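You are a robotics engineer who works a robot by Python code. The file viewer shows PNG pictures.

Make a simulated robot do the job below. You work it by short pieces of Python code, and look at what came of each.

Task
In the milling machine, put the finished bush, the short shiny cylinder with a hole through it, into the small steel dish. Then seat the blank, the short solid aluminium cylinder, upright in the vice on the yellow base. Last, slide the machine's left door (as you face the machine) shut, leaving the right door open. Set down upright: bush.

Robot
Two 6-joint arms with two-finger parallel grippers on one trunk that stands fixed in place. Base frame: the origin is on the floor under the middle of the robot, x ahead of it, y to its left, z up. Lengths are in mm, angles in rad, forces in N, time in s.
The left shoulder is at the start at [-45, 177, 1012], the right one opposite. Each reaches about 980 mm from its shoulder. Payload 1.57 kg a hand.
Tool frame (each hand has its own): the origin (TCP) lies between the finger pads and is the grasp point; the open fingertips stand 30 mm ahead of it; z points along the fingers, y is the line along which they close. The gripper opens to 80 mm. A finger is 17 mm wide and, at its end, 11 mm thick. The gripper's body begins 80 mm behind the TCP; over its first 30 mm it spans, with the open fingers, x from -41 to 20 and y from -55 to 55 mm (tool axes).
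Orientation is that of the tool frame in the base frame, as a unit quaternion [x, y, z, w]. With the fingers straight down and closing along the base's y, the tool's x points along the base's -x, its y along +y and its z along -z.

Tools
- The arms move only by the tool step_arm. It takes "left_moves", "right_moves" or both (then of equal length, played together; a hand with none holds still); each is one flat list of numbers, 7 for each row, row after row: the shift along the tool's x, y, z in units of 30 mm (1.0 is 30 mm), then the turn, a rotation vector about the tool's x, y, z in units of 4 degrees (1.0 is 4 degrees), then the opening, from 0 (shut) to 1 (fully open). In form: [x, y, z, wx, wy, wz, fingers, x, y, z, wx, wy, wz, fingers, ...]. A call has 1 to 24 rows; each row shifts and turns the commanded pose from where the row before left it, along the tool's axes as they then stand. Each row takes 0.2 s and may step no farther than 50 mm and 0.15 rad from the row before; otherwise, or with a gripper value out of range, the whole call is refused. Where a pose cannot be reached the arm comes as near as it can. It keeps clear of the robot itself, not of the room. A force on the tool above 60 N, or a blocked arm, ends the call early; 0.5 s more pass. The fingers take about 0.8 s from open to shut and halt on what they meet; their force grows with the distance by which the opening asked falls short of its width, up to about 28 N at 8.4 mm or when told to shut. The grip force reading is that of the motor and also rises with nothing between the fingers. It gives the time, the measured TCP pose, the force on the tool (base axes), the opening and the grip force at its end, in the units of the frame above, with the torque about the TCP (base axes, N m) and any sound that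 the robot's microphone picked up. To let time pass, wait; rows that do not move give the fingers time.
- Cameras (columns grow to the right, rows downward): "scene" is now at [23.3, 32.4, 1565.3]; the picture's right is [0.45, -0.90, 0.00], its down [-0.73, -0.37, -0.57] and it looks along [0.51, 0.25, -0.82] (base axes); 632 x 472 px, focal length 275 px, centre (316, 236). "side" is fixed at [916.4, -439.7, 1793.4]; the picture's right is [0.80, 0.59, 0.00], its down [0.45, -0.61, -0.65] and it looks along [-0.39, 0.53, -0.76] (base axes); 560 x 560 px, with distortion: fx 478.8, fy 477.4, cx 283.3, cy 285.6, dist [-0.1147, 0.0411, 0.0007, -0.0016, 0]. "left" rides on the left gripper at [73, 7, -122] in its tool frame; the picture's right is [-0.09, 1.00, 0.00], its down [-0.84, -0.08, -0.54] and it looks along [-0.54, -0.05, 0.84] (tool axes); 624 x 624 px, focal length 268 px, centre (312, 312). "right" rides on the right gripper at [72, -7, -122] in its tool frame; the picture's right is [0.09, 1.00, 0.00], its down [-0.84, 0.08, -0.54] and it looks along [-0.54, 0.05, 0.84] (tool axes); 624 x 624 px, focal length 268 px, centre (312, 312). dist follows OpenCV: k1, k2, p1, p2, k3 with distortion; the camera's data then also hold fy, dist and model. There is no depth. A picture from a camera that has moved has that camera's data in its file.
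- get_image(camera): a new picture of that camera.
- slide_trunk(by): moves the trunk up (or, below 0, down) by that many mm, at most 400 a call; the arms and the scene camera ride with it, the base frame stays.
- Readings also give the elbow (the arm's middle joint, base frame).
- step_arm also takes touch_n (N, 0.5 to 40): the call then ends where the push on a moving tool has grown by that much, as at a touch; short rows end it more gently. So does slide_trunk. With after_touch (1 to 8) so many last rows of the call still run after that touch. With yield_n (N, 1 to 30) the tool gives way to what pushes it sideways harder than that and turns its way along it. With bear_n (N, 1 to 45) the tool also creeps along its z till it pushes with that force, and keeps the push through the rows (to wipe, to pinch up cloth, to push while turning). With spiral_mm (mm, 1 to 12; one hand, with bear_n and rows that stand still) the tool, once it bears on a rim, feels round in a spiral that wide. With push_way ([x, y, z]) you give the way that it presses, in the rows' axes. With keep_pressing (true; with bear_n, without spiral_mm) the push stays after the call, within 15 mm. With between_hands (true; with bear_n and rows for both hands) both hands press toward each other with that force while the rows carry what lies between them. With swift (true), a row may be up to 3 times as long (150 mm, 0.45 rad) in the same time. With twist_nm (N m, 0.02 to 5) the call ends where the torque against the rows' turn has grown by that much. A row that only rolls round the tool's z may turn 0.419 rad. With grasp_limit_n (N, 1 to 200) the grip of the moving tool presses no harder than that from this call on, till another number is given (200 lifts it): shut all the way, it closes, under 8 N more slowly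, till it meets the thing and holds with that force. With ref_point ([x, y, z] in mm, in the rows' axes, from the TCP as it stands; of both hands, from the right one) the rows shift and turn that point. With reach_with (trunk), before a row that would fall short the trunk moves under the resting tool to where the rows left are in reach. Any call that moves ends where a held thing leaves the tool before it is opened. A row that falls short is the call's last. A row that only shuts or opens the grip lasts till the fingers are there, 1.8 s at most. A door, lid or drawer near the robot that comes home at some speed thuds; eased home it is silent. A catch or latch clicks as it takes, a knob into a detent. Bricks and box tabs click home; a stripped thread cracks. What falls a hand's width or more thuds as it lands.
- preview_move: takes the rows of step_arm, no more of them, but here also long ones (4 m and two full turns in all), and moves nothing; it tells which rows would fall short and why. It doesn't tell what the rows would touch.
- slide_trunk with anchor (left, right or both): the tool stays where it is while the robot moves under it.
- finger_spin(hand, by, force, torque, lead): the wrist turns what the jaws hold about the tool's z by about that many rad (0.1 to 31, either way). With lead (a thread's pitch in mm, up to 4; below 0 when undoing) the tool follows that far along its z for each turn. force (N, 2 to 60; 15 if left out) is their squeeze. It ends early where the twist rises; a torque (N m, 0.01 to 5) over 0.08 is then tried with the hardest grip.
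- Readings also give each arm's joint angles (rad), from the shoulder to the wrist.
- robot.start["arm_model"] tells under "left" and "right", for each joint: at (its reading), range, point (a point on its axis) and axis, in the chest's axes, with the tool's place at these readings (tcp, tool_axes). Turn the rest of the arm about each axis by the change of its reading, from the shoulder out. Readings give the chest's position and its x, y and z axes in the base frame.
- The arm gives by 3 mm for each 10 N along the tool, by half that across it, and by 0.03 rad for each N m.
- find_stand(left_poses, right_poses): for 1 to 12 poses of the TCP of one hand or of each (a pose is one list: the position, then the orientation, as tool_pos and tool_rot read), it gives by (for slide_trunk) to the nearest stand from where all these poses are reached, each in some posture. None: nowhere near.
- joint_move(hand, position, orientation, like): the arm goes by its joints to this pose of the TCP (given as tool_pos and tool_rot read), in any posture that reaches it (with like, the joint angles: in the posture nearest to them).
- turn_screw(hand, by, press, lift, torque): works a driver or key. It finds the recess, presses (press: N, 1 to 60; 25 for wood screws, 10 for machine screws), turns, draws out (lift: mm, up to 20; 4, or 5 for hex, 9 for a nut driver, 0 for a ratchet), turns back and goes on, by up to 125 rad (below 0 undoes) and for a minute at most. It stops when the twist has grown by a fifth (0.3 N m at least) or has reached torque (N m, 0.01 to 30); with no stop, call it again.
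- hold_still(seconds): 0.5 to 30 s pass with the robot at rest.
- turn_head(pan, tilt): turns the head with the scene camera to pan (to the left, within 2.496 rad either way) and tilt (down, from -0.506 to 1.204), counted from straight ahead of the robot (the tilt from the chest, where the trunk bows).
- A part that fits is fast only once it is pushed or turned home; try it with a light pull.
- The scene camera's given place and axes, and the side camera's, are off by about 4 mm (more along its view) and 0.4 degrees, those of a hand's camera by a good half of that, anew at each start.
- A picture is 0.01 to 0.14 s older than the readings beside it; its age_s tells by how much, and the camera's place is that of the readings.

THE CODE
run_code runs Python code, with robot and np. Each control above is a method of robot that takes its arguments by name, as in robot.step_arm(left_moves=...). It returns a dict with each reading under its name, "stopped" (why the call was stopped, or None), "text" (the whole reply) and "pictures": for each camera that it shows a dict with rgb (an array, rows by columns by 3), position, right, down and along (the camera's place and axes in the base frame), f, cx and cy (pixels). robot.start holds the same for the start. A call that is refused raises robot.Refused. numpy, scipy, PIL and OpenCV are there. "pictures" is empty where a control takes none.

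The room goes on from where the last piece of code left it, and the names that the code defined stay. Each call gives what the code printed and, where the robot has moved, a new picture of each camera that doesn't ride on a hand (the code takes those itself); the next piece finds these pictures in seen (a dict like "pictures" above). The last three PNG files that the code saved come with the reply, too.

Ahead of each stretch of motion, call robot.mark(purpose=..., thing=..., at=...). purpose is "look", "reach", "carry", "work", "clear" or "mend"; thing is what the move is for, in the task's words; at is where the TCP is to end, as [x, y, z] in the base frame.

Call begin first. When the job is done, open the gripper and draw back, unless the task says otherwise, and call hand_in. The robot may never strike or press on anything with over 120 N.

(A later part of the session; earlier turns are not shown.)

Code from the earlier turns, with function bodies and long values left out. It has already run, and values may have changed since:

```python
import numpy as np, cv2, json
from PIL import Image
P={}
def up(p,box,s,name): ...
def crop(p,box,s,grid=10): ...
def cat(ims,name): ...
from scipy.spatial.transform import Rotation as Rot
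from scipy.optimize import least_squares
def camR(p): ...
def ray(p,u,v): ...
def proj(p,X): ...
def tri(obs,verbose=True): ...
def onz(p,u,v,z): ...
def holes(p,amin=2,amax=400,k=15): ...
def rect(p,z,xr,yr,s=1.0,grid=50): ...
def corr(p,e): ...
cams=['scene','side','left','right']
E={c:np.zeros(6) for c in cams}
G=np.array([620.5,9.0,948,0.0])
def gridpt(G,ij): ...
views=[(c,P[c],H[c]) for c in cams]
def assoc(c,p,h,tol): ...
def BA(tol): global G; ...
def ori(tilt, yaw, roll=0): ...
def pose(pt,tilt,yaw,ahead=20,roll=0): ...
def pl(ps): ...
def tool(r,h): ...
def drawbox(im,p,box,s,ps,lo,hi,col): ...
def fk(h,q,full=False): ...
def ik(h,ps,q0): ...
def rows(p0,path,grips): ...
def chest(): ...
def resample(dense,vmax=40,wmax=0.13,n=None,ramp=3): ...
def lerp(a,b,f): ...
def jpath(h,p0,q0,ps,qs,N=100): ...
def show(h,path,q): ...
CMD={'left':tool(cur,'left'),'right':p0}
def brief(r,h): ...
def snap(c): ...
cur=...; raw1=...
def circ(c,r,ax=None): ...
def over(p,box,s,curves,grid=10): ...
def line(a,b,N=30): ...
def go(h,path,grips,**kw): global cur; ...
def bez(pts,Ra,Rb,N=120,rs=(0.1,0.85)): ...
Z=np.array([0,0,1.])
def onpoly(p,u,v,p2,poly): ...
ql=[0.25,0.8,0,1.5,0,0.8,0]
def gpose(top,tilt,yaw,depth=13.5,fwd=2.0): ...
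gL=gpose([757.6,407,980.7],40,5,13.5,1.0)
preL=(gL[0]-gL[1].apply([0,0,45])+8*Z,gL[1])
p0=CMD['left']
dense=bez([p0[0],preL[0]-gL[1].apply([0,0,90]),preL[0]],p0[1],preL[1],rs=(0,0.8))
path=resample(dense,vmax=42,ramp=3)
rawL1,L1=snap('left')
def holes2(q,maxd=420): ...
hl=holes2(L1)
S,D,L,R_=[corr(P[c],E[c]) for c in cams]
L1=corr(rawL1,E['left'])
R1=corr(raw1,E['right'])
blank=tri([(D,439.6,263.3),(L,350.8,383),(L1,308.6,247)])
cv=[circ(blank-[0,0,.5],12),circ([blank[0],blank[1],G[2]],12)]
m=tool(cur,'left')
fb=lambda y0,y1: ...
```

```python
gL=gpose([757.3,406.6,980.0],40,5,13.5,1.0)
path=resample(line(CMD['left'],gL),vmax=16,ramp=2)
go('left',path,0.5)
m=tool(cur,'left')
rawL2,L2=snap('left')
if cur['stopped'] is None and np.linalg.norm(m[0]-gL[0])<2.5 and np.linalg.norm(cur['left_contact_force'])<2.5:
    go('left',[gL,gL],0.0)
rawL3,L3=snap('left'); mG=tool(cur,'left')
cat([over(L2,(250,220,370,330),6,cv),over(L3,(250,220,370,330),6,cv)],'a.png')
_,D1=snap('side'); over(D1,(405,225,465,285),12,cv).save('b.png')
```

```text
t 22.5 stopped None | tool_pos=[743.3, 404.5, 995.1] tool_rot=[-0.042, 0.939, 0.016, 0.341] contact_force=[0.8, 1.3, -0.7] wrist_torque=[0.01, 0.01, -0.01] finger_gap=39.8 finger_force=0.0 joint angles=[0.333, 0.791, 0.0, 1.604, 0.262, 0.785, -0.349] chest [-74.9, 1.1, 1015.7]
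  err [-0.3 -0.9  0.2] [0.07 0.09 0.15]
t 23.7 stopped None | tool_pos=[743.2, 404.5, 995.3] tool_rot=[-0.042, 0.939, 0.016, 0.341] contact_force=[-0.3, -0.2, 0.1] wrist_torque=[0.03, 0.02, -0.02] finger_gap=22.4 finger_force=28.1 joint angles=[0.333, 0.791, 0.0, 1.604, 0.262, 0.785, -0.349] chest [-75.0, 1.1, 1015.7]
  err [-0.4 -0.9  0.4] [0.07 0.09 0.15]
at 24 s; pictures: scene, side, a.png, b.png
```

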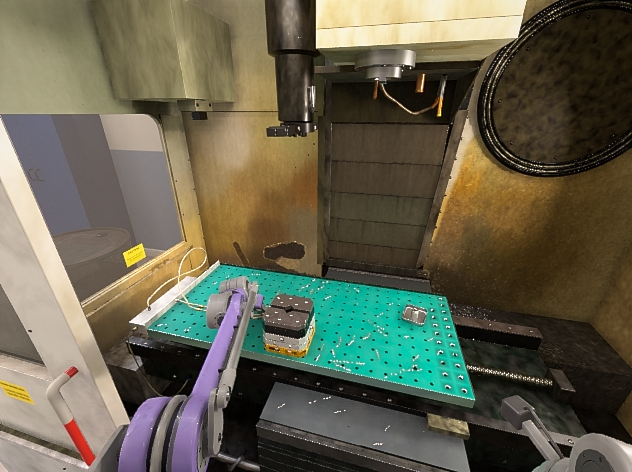

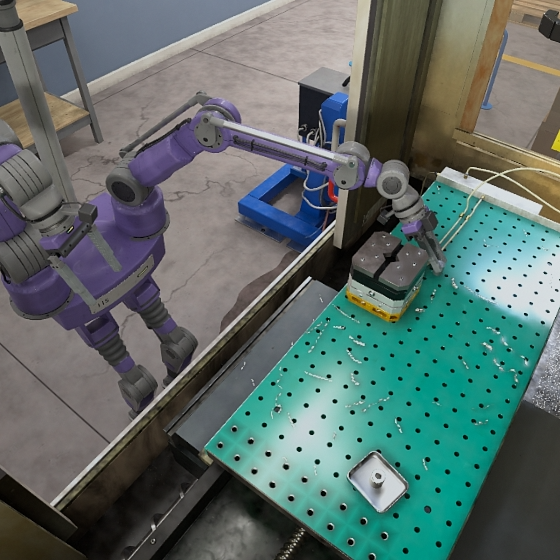

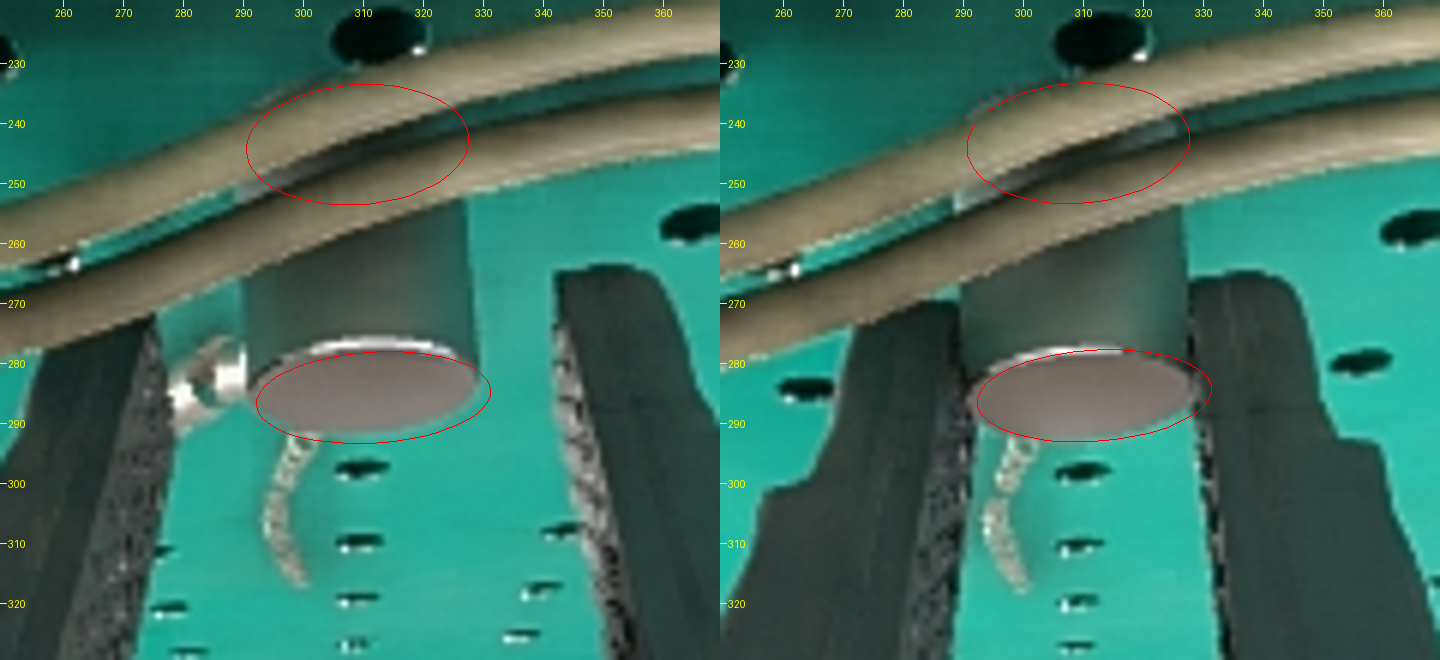

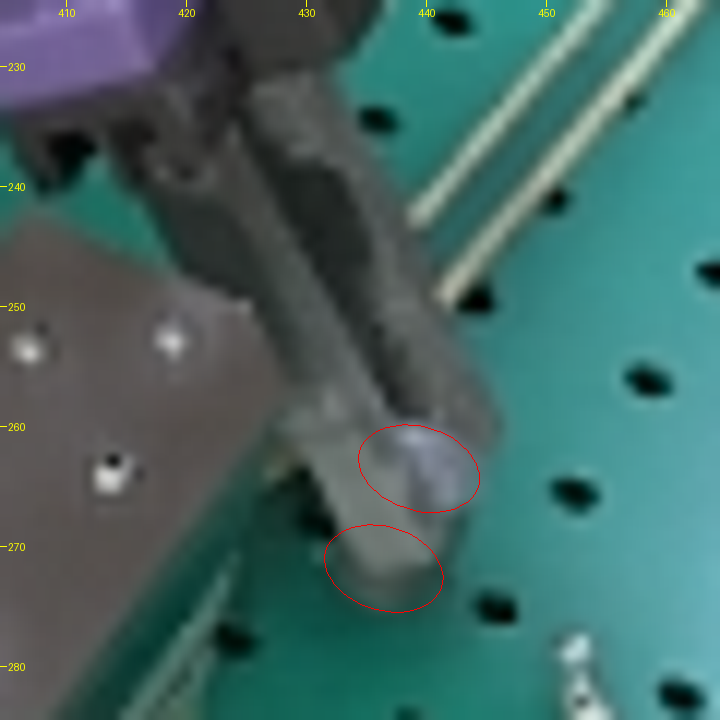

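```python
a=tri([(D,382.4,252.6),(L,287,387.3)]); b=tri([(D,398.7,260.3),(L,289,400.3),(R1,47,18)])
pocket=tri([(D,390.3,256.6),(S,344.2,138.2),(L,288.2,393.8)])
pk=np.array([G[0]+60,G[1]+260,1067.5]); print(pk)
hov=(gL[0]+(pk+10*Z)-np.array([757.3,406.3,950.1]),gL[1])
a0=gL[0]; top=hov[0][2]+22
dense=bez([a0,a0+[0,0,70],[a0[0]-25,a0[1],top-10],[a0[0]-35,a0[1],top+8],[hov[0][0]+15,hov[0][1]+60,top+8],[hov[0][0],hov[0][1],top+5],hov[0]],gL[1],gL[1])
path=resample(dense,vmax=24,ramp=3)
for ps in path: print((ps[0]-gL[0]+[757.3,406.3,950.1]).round(),ik('left',ps,ql)[0].round(2))
robot.mark(purpose='carry',thing='blank',at=[float(v) for v in hov[0]-23*Z])
go('left',path,0.0)
rawL4,L4=snap('left'); crop(L4,(200,150,420,340),6,20).save('a.png')
_,D1=snap('side'); crop(D1,(360,215,420,275),12).save('b.png')
```

```text
[ 660.3  270.9 1067. ] [[-0.1, 0.0], [0.1, 0.1]]
[ 699.9  269.7 1067.6] [[-0.2, 0.4], [0.2, 0.5], [-1.2, 0.2]]
[ 680.2  270.1 1067.7] [[0.1, -0.0], [-0.2, 0.4], [-0.2, 0.6]]
[ 680.7733814   270.10855249 1067.5       ]
[757. 406. 958.] [ 0.33  0.79  0.    1.59  0.27  0.78 -0.35]
[756. 406. 973.] [ 0.34  0.78  0.    1.54  0.27  0.78 -0.36]
[753. 406. 997.] [ 0.34  0.76  0.    1.49  0.27  0.79 -0.36]
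[ 749.  405. 1019.] [ 0.34  0.74  0.    1.43  0.27  0.79 -0.36]
[ 743.  403. 1042.] [ 0.34  0.71  0.    1.38  0.28  0.79 -0.37]
[ 736.  398. 1063.] [ 0.34  0.68  0.    1.34  0.27  0.79 -0.36]
[ 726.  387. 1081.] [ 0.33  0.63  0.    1.31  0.26  0.78 -0.35]
[ 716.  370. 1093.] [ 0.31  0.58  0.    1.32  0.24  0.78 -0.32]
[ 707.  350. 1099.] [ 0.28  0.52  0.    1.33  0.21  0.77 -0.28]
[ 698.  328. 1101.] [ 0.25  0.47  0.    1.36  0.18  0.77 -0.23]
[ 691.  306. 1099.] [ 0.21  0.42  0.    1.39  0.14  0.76 -0.18]
[ 685.  284. 1094.] [ 0.17  0.39  0.    1.43  0.11  0.75 -0.13]
[ 681.  272. 1085.] [ 0.15  0.37  0.    1.46  0.08  0.75 -0.1 ]
[ 681.  270. 1078.] [ 0.15  0.37  0.    1.49  0.08  0.75 -0.09]
t 27.0 stopped None | tool_pos=[667.5, 269.1, 1123.0] tool_rot=[-0.042, 0.939, 0.016, 0.341] contact_force=[0.9, 0.9, -0.3] wrist_torque=[0.01, 0.04, 0.0] finger_gap=22.3 finger_force=27.7 joint angles=[0.148, 0.367, 0.0, 1.484, 0.075, 0.754, -0.089] chest [-74.9, 1.1, 1015.7]
  err [ 0.4 -0.1  0.7] [0.07 0.09 0.15]
at 27 s; pictures: scene, side, a.png, b.png
```

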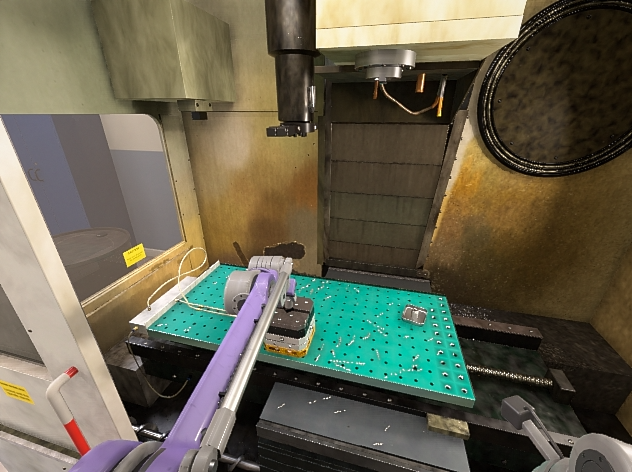

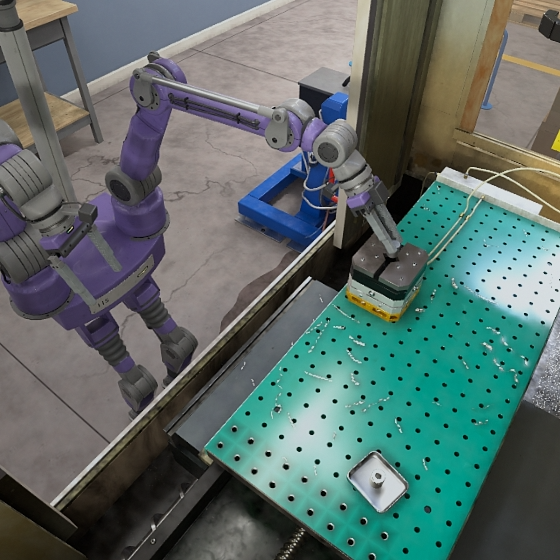

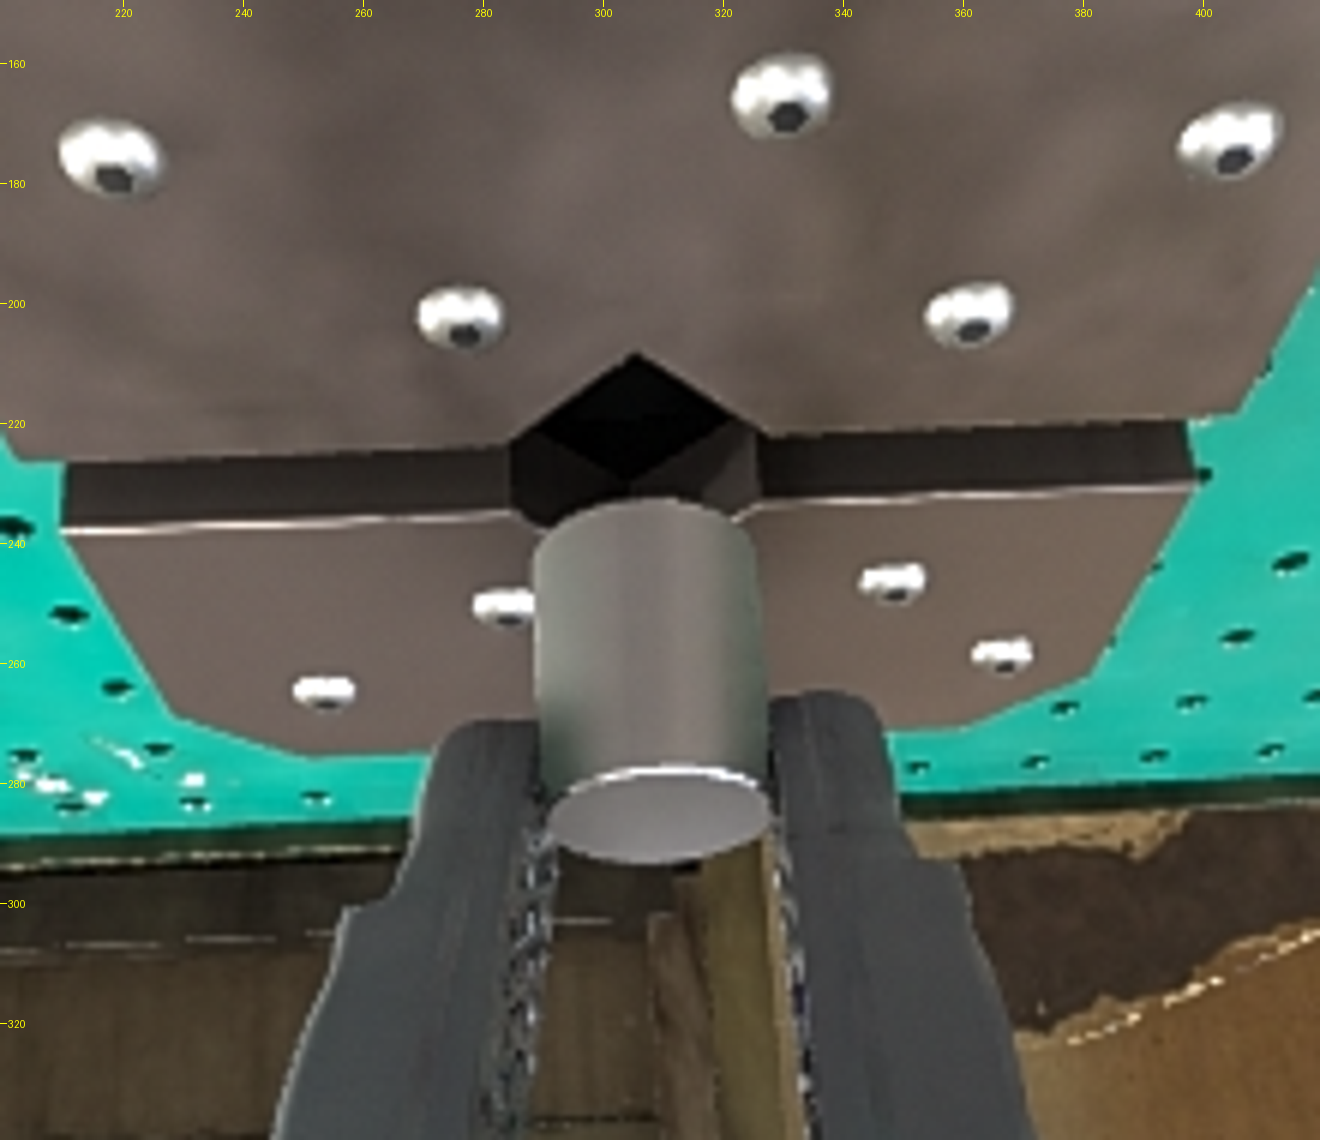

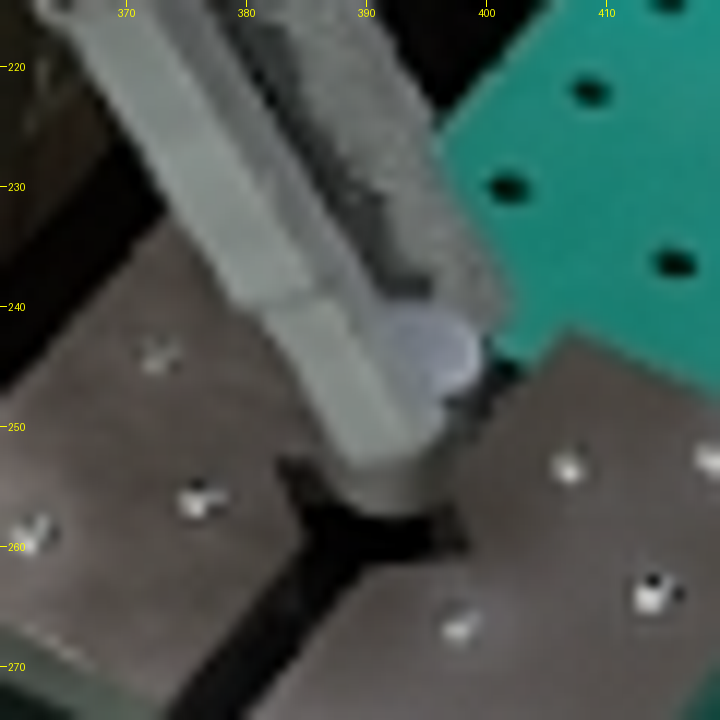

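```python
def refine(q,X,uv,sig=(1,1,1,.002,.002,.002)):
    f=lambda e: np.r_[((proj(corr(q,e),X)-uv)/0.4).ravel(),e/np.array(sig)]
    s=least_squares(f,np.zeros(6),x_scale=sig); print('refine',s.x[:3].round(2),np.degrees(s.x[3:]).round(2),'rms',(np.sqrt(np.mean(s.fun[:-6]**2))*.4).round(2)); return corr(q,s.x)
def gridfix(q):
    h=holes2(q); X=np.array([onz(q,u,v,G[2]) for u,v in h]); ij=np.round((X[:,:2]-G[:2])/40); print(len(h)); return refine(q,gridpt(G,ij),h)
L2r=gridfix(L2); L3r=gridfix(L3)
print(onz(L2r,310,284.3,980),onz(L3r,309.3,285.2,980))
pts=[(305.5,208),(284.3,223.3),(327.5,222),(284.6,234.5),(325.7,233.6),(202.5,226.3),(405.7,218),(209.5,237.5),(398.3,230.2)]
for u,v in pts: print(onz(L4,u,v,1067.5).round(1))
o,d=ray(L4,304.3,229.5); print('far V foot',o+d*(700.5-o[0])/d[0])
bc=camR(L3r).T@(np.array([757.3,onz(L3r,309.3,285.2,980)[1],980])-L3r['position'])
btop=L4['position']+camR(L4)@bc; print('blank top now',btop)
cv=[circ(btop-[0,0,.5],12),circ(btop-[0,0,29.5],12)]
Vv=pk+np.array([[-19.8,0,0],[-6,13.8,0],[6,13.8,0],[19.8,0,0],[6,-13.8,0],[-6,-13.8,0],[-19.8,0,0]])
cat([over(L4,(265,195,350,305),8,cv+[Vv]),over(D1,(375,232,410,267),22,cv+[Vv])],'a.png')
```

```text
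12
refine [1.22 1.98 0.29] [0.06 0.08 0.04] rms 0.18
14
refine [1.06 1.04 1.21] [0.06 0.09 0.06] rms 0.14
[757.60094125 407.12407126 980.        ] [757.2253797  406.48416431 980.        ]
[ 660.9  269.4 1067.5]
[ 674.6  256.  1067.5]
[ 675.   283.3 1067.5]
[ 686.8  255.3 1067.5]
[ 687.8  283.  1067.5]
[ 674.4  205.4 1067.5]
[ 674.1  333.1 1067.5]
[ 686.7  205.5 1067.5]
[ 687.3  332.7 1067.5]
far V foot [ 700.5         269.04834691 1054.90614929]
blank top now [ 681.43074728  269.52580062 1107.36069645]
at 27 s; pictures: a.png
```

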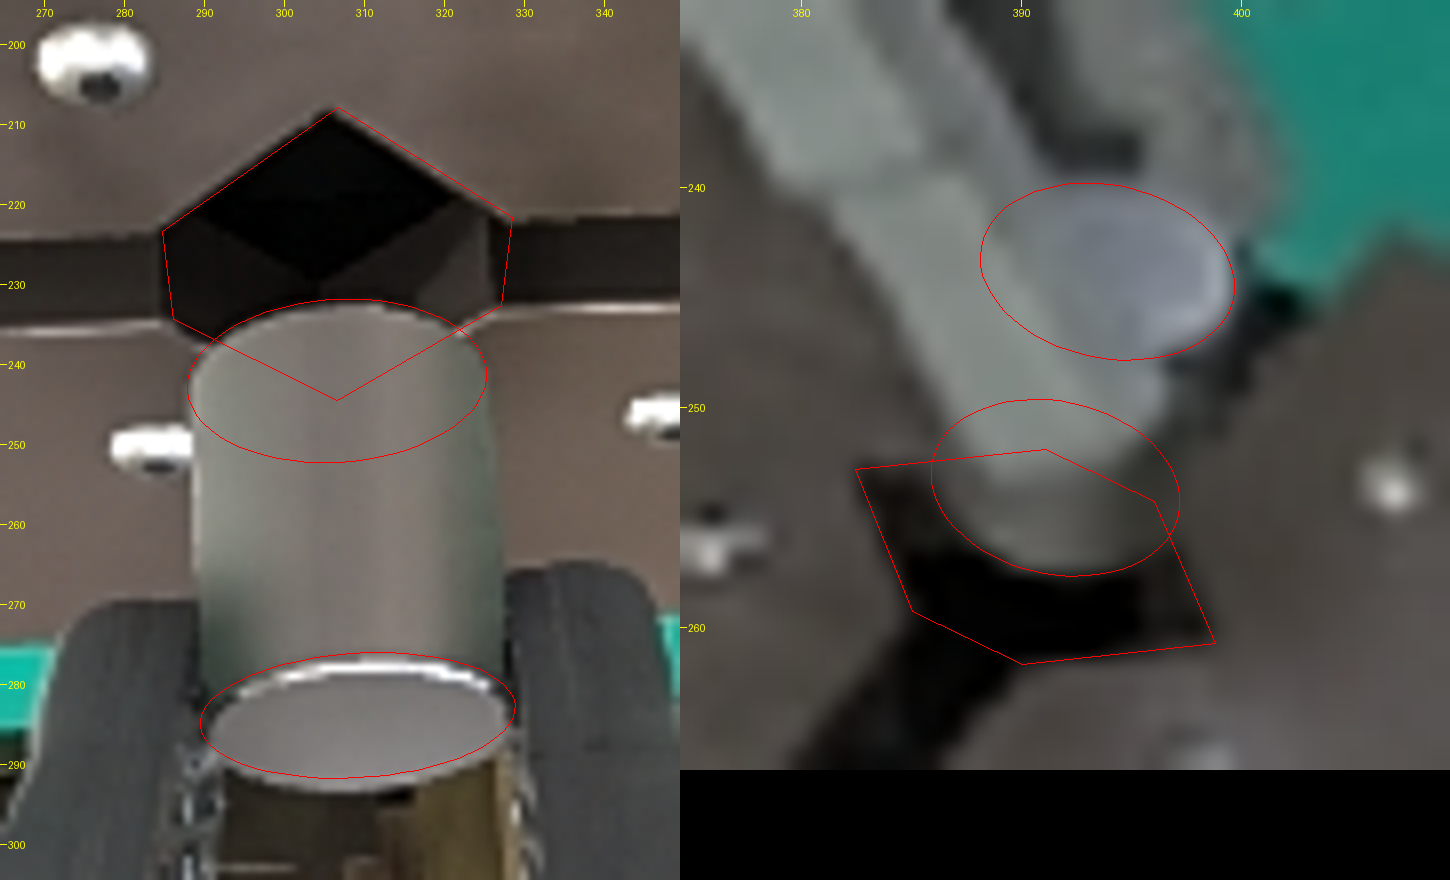

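```python
c0=CMD['left']; sh=np.array([-0.4,-0.3,0])
ds=(4,8,12,16,19,21,22,23,24,25,26)
path=[(c0[0]+sh-Z*d,c0[1]) for d in ds]
go('left',path,0.0,touch_n=4)
rawL5,L5=snap('left'); _,D1=snap('side')
cat([crop(L5,(240,190,380,320),6,20),crop(D1,(365,225,415,275),14)],'a.png')
```

```text
t 29.5 stopped None | tool_pos=[666.1, 268.9, 1097.2] tool_rot=[-0.042, 0.939, 0.016, 0.341] contact_force=[1.7, -1.1, -0.7] wrist_torque=[-0.03, 0.0, 0.01] finger_gap=22.3 finger_force=28.2 joint angles=[0.147, 0.374, 0.0, 1.562, 0.073, 0.754, -0.086] chest [-75.0, 1.1, 1015.7]
  err [-0.6 -0.   0.9] [0.07 0.09 0.15]
at 30 s; pictures: scene, side, a.png
```

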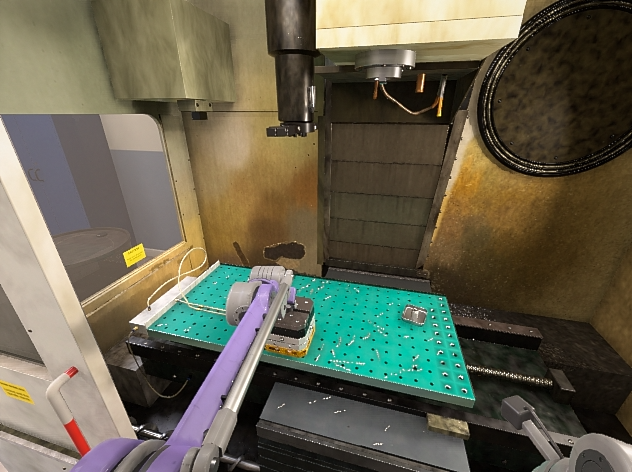

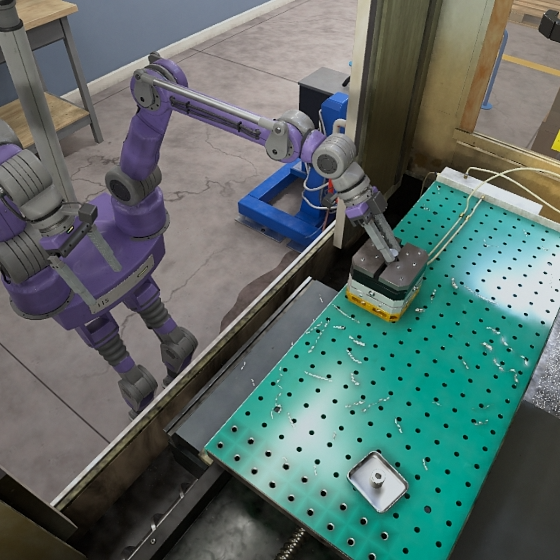

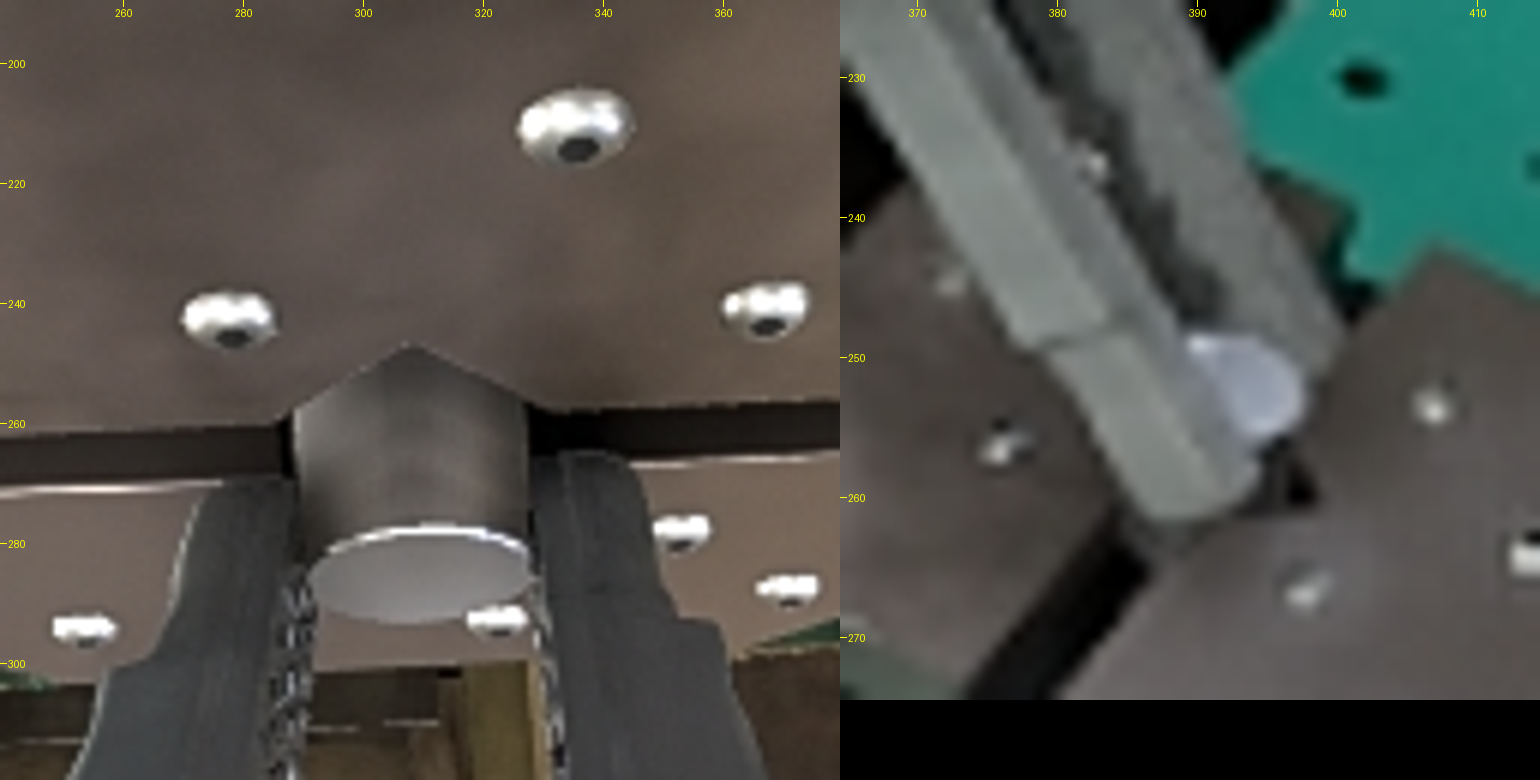

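```python
def bright(p,g=0.45):
    q=dict(p); q['rgb']=(255*(p['rgb']/255.)**g).astype(np.uint8); return q
cat([crop(bright(L4,0.35),(275,198,335,245),12),crop(bright(L,0.35),(275,380,302,405),22)],'a.png')
cat([crop(bright(R1),(40,30,170,130),6),crop(bright(L1),(80,270,210,380),6)],'b.png')
for u,v in [(100,79),(105,93),(79,87),(86,99),(128,69),(133,83)]:
    o,d=ray(R1,u,v); print((o+d*(206.3-o[1])/d[1]).round(1))
print(onz(L5,307.7,246.5,1067.5), L5['position']+camR(L5)@bc)
```

```text
[ 677.5  206.3 1052.7]
[ 676.5  206.3 1045.5]
[ 661.8  206.3 1052.3]
[ 662.3  206.3 1046. ]
[ 700.5  206.3 1052.9]
[ 700.2  206.3 1045.2]
[ 659.04263329  271.26796577 1067.5       ] [ 680.84206406  271.63674986 1081.22412065]
at 30 s; pictures: a.png, b.png
```

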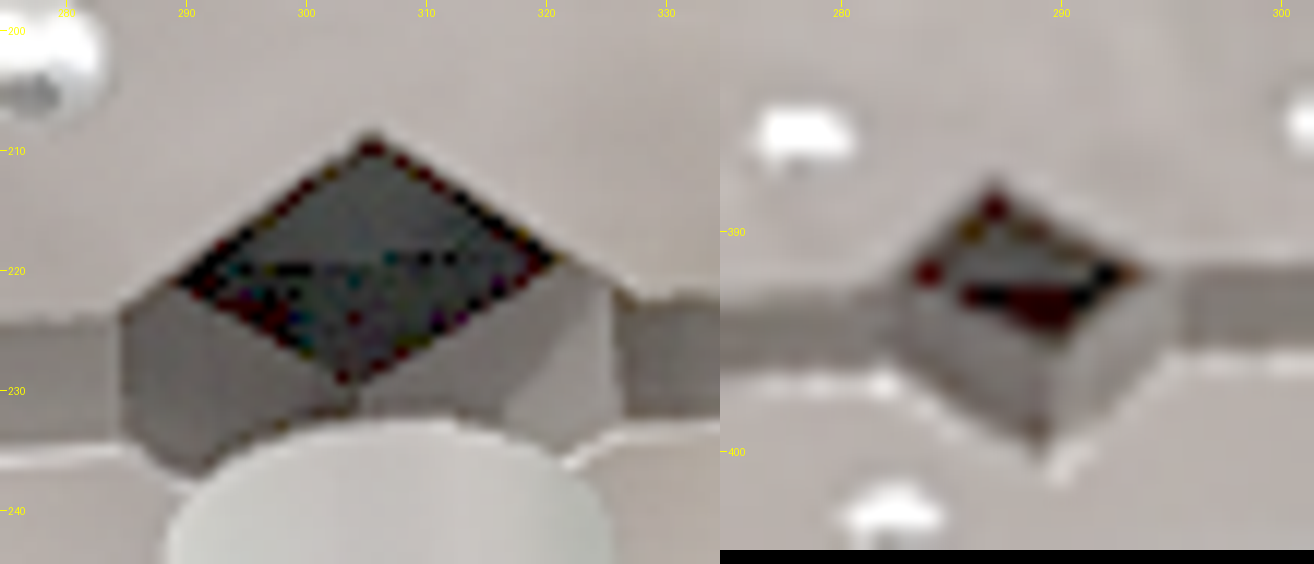

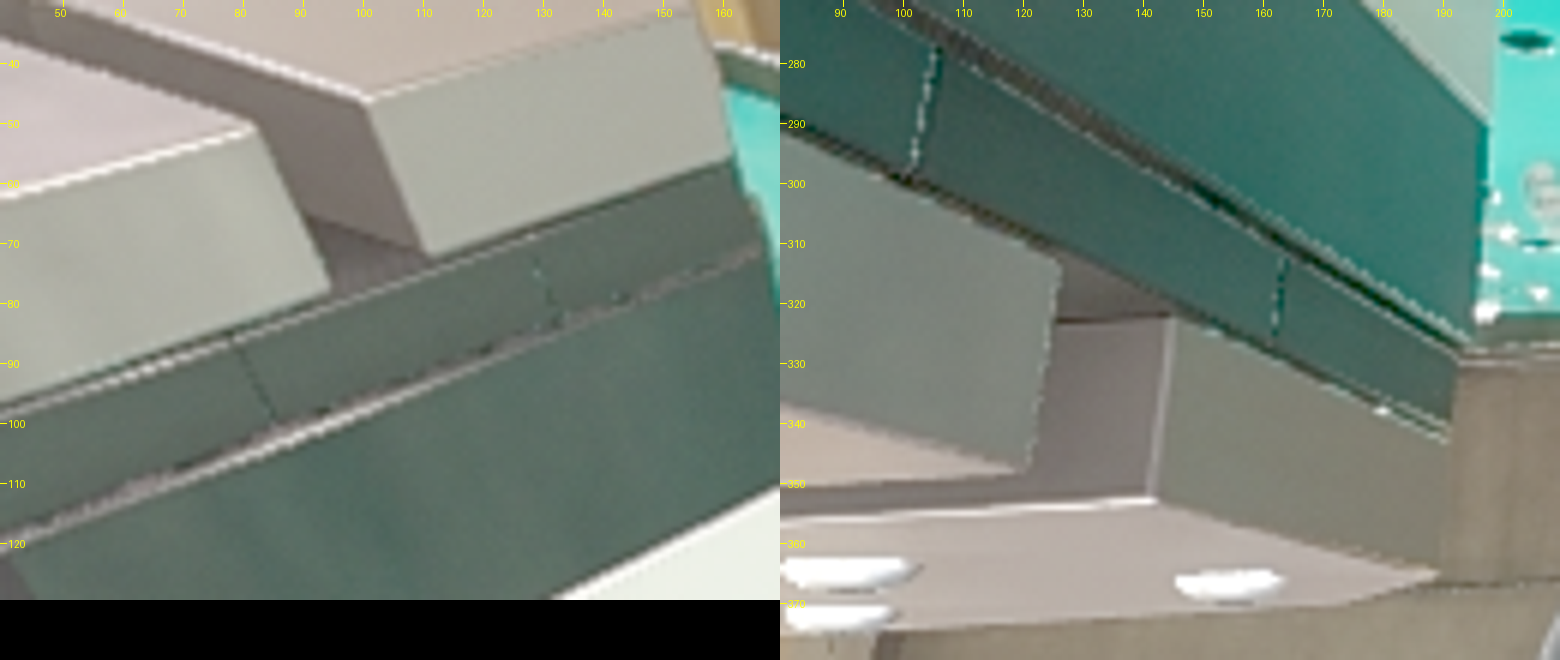

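```python
o,d=ray(L4,304,219.3); print('floor',o+d*(700.3-o[0])/d[0])
c0=CMD['left']; axp=c0[0]-gL[0]+np.array([757.3,406.6,980])
def yawed(c,deg,dz):
    Rz=Rot.from_euler('z',deg,degrees=True); return axp+Rz.apply(c[0]-axp)-Z*dz,Rz*c[1]
spec=[(-1.7,1),(-3.4,2),(-5,3),(-5,4),(-5,5),(-5,6),(-5,7),(-5,8),(-5,9)]
path=[yawed(c0,a,dz) for a,dz in spec]
robot.mark(purpose='carry',thing='blank',at=[float(v) for v in path[5][0]])
go('left',path,0.0,touch_n=4)
rawL6,L6=snap('left'); _,D1=snap('side')
cat([crop(bright(L6,0.7),(240,200,380,330),6,20),crop(D1,(365,225,415,275),14)],'a.png')
```

```text
floor [ 700.3         269.27290501 1046.25324376]
t 31.9 stopped stopped in row 9 (left hand): the force on the tool changed by as much as was asked; the commanded pose now lies on the row's line, as far along as the tool got | tool_pos=[667.2, 271.1, 1089.8] tool_rot=[-0.001, 0.94, 0.002, 0.341] contact_force=[-0.9, 0.4, 0.9] wrist_torque=[0.02, 0.04, -0.03] finger_gap=22.4 finger_force=28.1 joint angles=[0.173, 0.38, 0.0, 1.578, 0.175, 0.766, -0.243] chest [-75.1, 1.1, 1015.7]
  err [0.6 1.  2.5] [0.18 0.12 0.19]
at 32 s; pictures: scene, side, a.png
```

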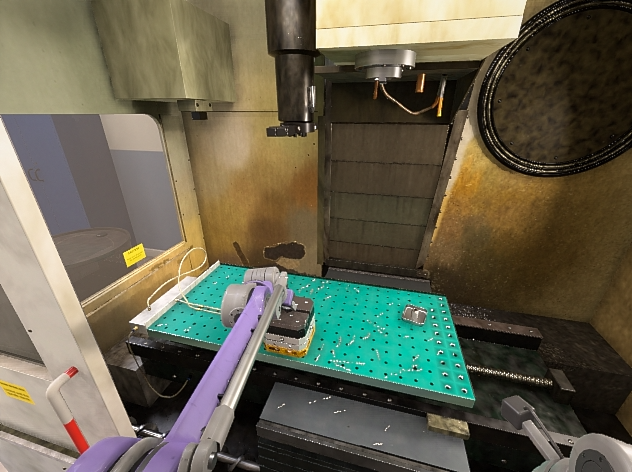

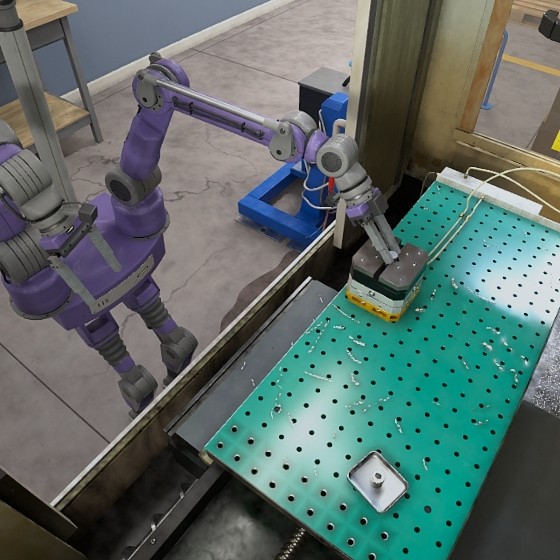

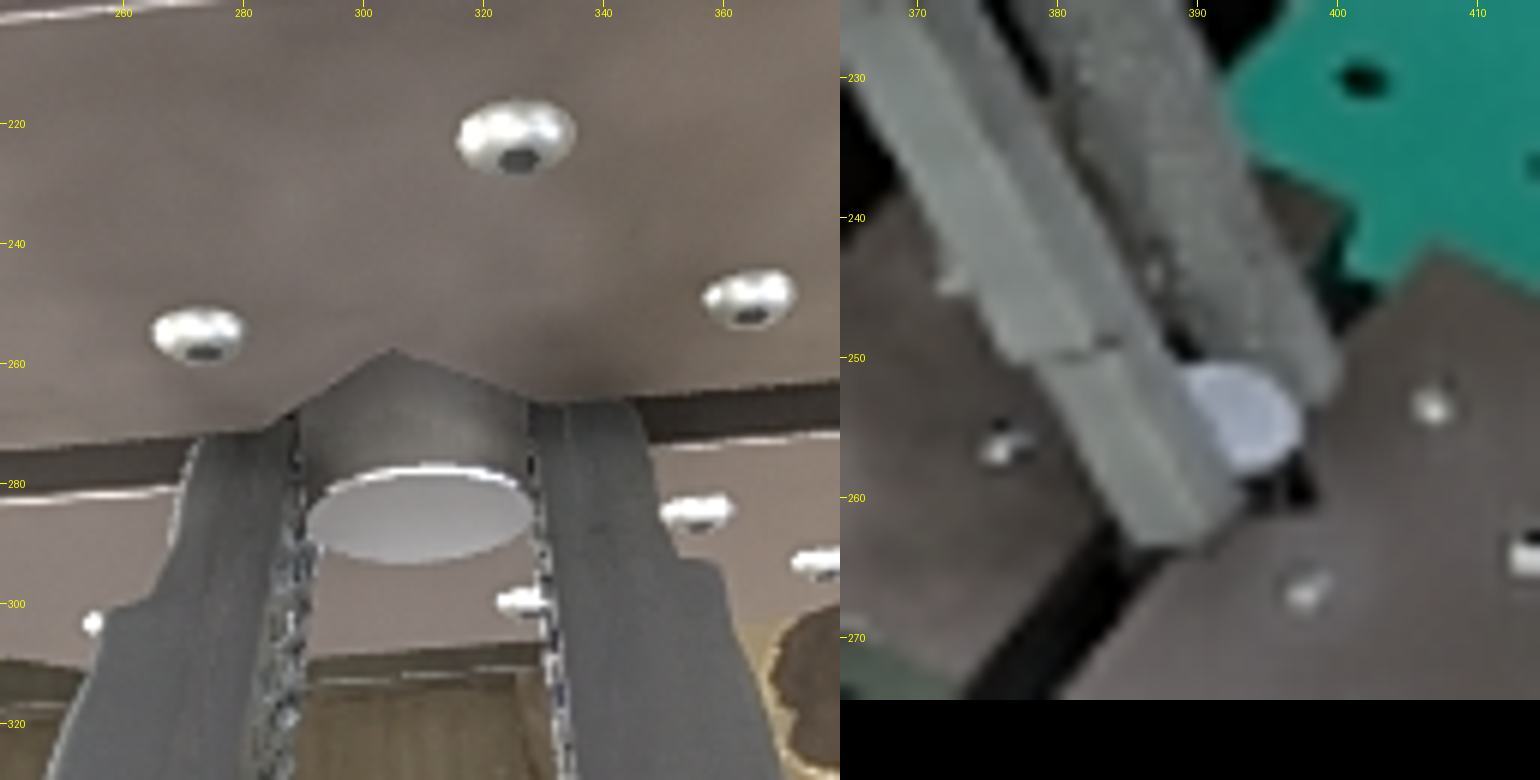

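```python
CMD['left']=yawed(c0,-5,7.5)
robot.mark(purpose='clear',thing='blank',at=[640.,271.,1135.])
go('left',[CMD['left']],0.5)
rawL7,L7=snap('left'); _,D1=snap('side')
cat([crop(bright(L7,0.7),(240,200,380,330),6,20),crop(D1,(365,225,415,275),14)],'a.png')
_,S1=snap('scene'); crop(S1,(0,330,160,472),6,20).save('b.png')
for t in (20,25,30,35,40,45):
    ps=[(np.array([296,y,1030.]),ori(t,0)) for y in (667,500,350,250,177,110,50)]
    pre=(np.array([236,667,1060.]),ori(t,0))
    print(t,robot.preview_move(left_moves=rows(CMD['left'],[pre]+ps,[0.5]*8))['text'][:300])
    print('   ',[ik('left',p,[0.5,-0.3,0,1.6,0.3,0.9,-0.5])[0].round(2).tolist() for p in (ps[0],ps[4],ps[-1])])
```

```text
t 32.5 stopped None | tool_pos=[667.2, 271.1, 1089.8] tool_rot=[-0.002, 0.94, 0.002, 0.341] contact_force=[0.2, 0.0, 0.0] wrist_torque=[0.01, 0.0, 0.02] finger_gap=40.7 finger_force=0.0 joint angles=[0.171, 0.38, 0.0, 1.58, 0.175, 0.766, -0.243] chest [-75.0, 1.1, 1015.7]
  err [0.6 1.  1. ] [0.14 0.12 0.29]
20 every row is in reach
    [[1.12, 0.4, 0.0, 1.76, 0.43, 1.37, -1.17], [0.0, -0.55, 0.0, 1.69, 0.0, 1.1, -0.0], [-0.49, -0.43, 0.0, 1.75, -0.24, 1.16, 0.54]]
25 every row is in reach
    [[1.15, 0.38, 0.0, 1.8, 0.52, 1.35, -1.21], [0.0, -0.6, 0.0, 1.68, 0.0, 1.01, -0.0], [-0.52, -0.48, 0.0, 1.76, -0.3, 1.09, 0.6]]
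30 every row is in reach
    [[1.18, 0.37, 0.0, 1.84, 0.61, 1.34, -1.25], [0.0, -0.66, 0.0, 1.68, 0.0, 0.92, -0.0], [-0.56, -0.52, 0.0, 1.77, -0.38, 1.03, 0.66]]
35 left hand would fall short: row 4, 5, 6, 7, 8 (row 4: the arm would meet the robot's body; short by 59.0 mm and 0.0 rad; another posture of the arm reaches the last pose; with reach_with the robot looks for a place from which the rows are in reach)
    [[1.2, 0.37, 0.0, 1.88, 0.7, 1.33, -1.29], [0.0, -0.72, 0.0, 1.68, 0.0, 0.84, -0.0], [-0.59, -0.56, 0.0, 1.79, -0.47, 0.98, 0.73]]
40 left hand would fall short: row 4, 5, 6, 7, 8 (row 4: the arm would meet the robot's body; short by 64.0 mm and 0.0 rad; another posture of the arm reaches the last pose; with reach_with the robot looks for a place from which the rows are in reach)
    [[1.23, 0.37, 0.0, 1.93, 0.79, 1.32, -1.33], [0.0, -0.77, 0.0, 1.69, 0.0, 0.75, -0.0], [-0.63, -0.59, 0.0, 1.81, -0.56, 0.94, 0.81]]
45 left hand would fall short: row 4, 5, 6, 7, 8 (row 4: the arm would meet the robot's body; short by 64.0 mm and 0.0 rad; another posture of the arm reaches the last pose; with reach_with the robot looks for a place from which the rows are in reach)
    [[1.25, 0.37, 0.0, 1.97, 0.88, 1.32, -1.37], [0.0, -0.82, 0.0, 1.69, 0.0, 0.66, -0.0], [-0.66, -0.62, 0.0, 1.84, -0.67, 0.9, 0.9]]
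at 33 s; pictures: scene, side, a.png, b.png
```

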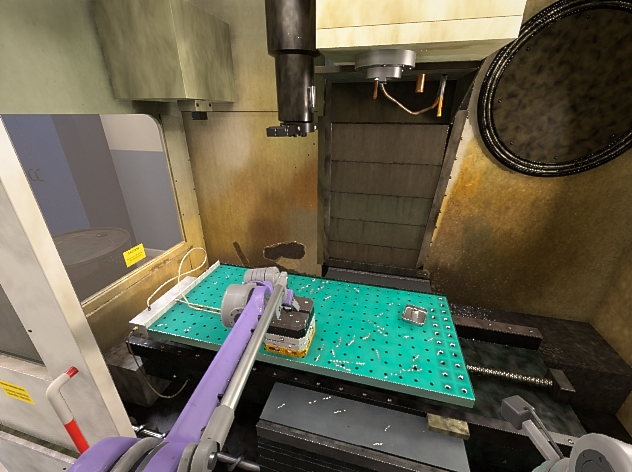

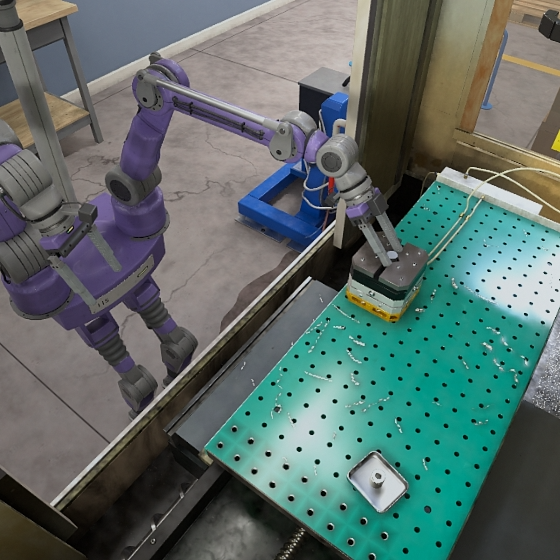

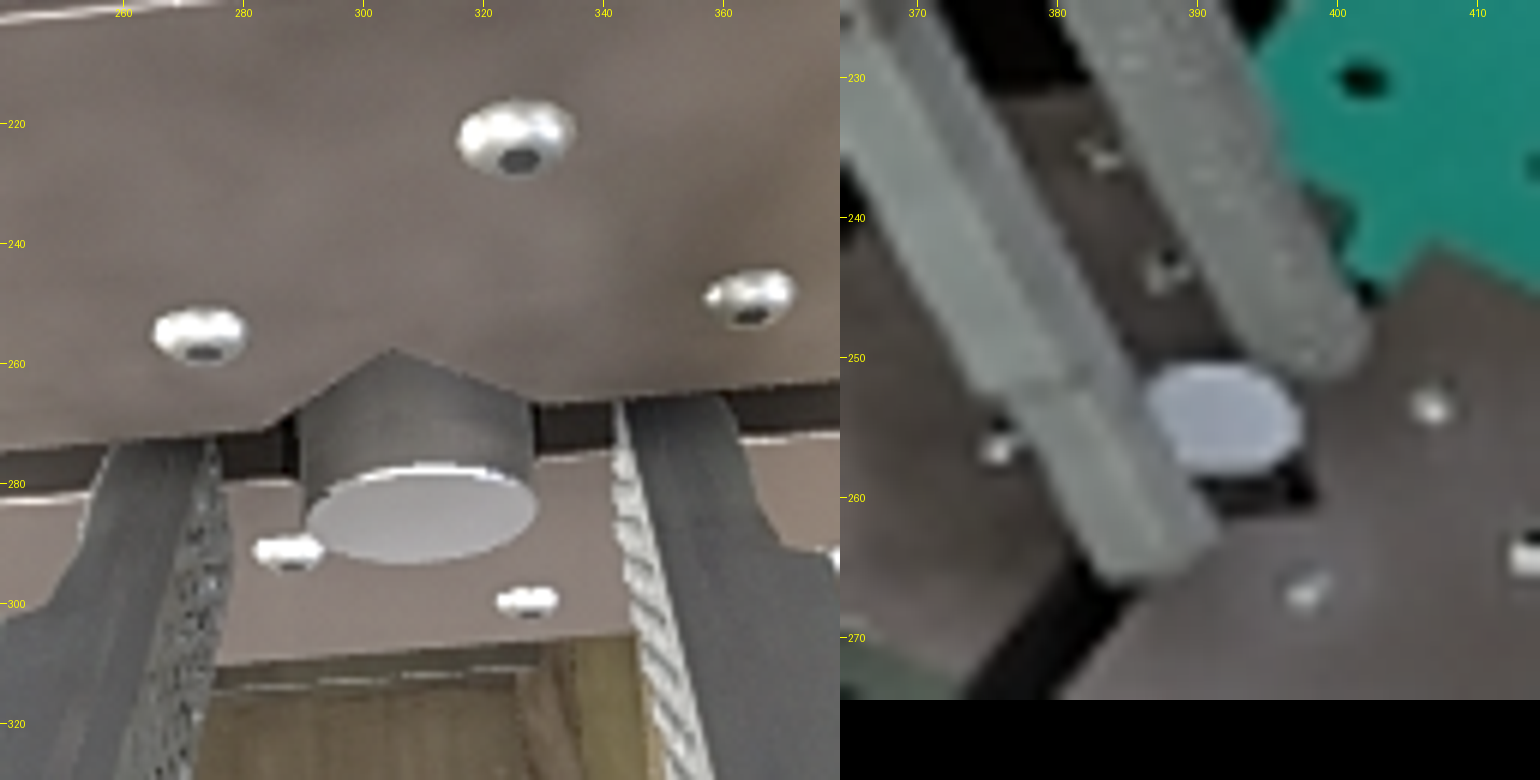

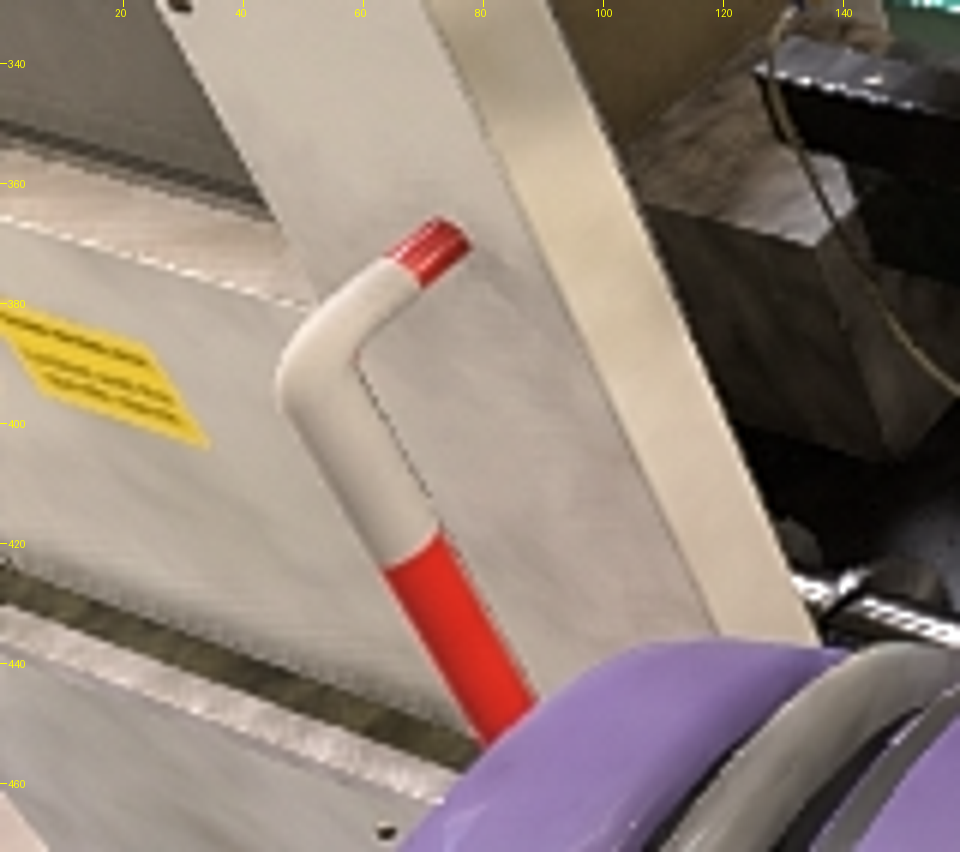

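```python
tri([(D,336.5,123),(L,579,153),(S1,53,390.5)])
# vertical bar axis from mid-line points
obs=[(D,335,135),(D,333.6,150),(D,332,175),(L,560,152.3),(L,530,150.6),(L,490,148.6),(S1,58,404),(S1,68.3,421.7),(S1,84.5,449.5)]
def f(x):
    r=[]
    for p,u,v in obs:
        o,d=ray(p,u,v); n=np.cross(d,Z); n/=np.linalg.norm(n); r.append(n[:2]@(x-o[:2]))
    return r
s=least_squares(f,[296,667.]); print(s.x,np.round(s.fun,1)); hb=s.x
gH=(np.array([hb[0],hb[1],1040.]),ori(25,0)); preH=(gH[0]+[-52,0,35],gH[1])
c1=CMD['left']
dense=bez([c1[0],c1[0]+[-12,0,55],c1[0]+[-90,0,80],[380,330,1140],[215,450,1110],[225,600,1090],preH[0]],c1[1],preH[1],rs=(0.15,0.6))
path=resample(dense,vmax=46,ramp=3)
show('left',path,cur['left_joint angles'])
print(robot.preview_move(left_moves=rows(c1,path,[0.5]*len(path)))['text'])
ps=[preH,gH]+[(np.array([296,y,1040.]),gH[1]) for y in (500,350,250,177,105)]+[(np.array([270,105,1130.]),ori(20,0)),(np.array([250,110,1190.]),ori(12,0))]
print(robot.preview_move(left_moves=rows(c1,ps,[0.5]*len(ps)))['text'])
```

```text
[ 297.   665.4 1068.3] [[-0.2, -0.1], [-0.8, 1.8], [-0.8, 0.6]]
[295.92986171 666.81452641] [ 0.5  0.8 -1.2  0.1  0.1 -0.4  0.4  0.1 -0.4]
[ 661.  270. 1103.] tip [ 681.  270. 1080.] [ 0.18  0.36  0.    1.55  0.19  0.77 -0.25] 0.0
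[ 640.  272. 1123.] tip [ 659.  272. 1100.] [ 0.19  0.29  0.    1.52  0.2   0.77 -0.27] 0.0
[ 598.  281. 1137.] tip [ 617.  281. 1114.] [ 0.22  0.18  0.    1.51  0.22  0.79 -0.31] 0.0
[ 555.  293. 1142.] tip [ 573.  293. 1118.] [ 0.27  0.08  0.    1.51  0.25  0.84 -0.36] 0.0
[ 513.  309. 1143.] tip [ 530.  309. 1118.] [ 0.32  0.    0.    1.5   0.27  0.9  -0.42] 0.0
[ 473.  327. 1141.] tip [ 488.  327. 1115.] [ 0.39 -0.07  0.    1.5   0.29  0.97 -0.49] 0.0
[ 433.  348. 1137.] tip [ 447.  348. 1111.] [ 0.48 -0.13  0.    1.5   0.32  1.03 -0.57] 0.0
[ 395.  372. 1133.] tip [ 409.  372. 1106.] [ 0.58 -0.17  0.    1.51  0.35  1.09 -0.66] 0.0
[ 359.  399. 1127.] tip [ 372.  399. 1100.] [ 0.69 -0.2   0.    1.53  0.38  1.14 -0.77] 0.0
[ 326.  428. 1121.] tip [ 339.  428. 1094.] [ 0.81 -0.21  0.    1.56  0.43  1.2  -0.89] 0.0
[ 297.  461. 1114.] tip [ 309.  461. 1087.] [ 0.94 -0.19  0.    1.59  0.47  1.25 -1.01] 0.0
[ 271.  497. 1107.] tip [ 284.  497. 1080.] [ 1.05 -0.13  0.    1.64  0.5   1.3  -1.11] 0.0
[ 252.  537. 1099.] tip [ 265.  537. 1072.] [ 1.14 -0.05  0.    1.68  0.52  1.35 -1.2 ] 0.0
[ 240.  579. 1092.] tip [ 253.  579. 1064.] [ 1.2   0.05  0.    1.7   0.53  1.38 -1.25] 0.0
[ 237.  623. 1084.] tip [ 250.  623. 1056.] [ 1.24  0.17  0.    1.72  0.53  1.4  -1.29] 0.0
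[ 240.  653. 1078.] tip [ 253.  653. 1051.] [ 1.25  0.26  0.    1.71  0.54  1.4  -1.3 ] 0.0
[ 244.  667. 1075.] tip [ 257.  667. 1048.] [ 1.25  0.3   0.    1.71  0.54  1.4  -1.3 ] 0.0
every row is in reach
every row is in reach
at 33 s; pictures: scene, side
```

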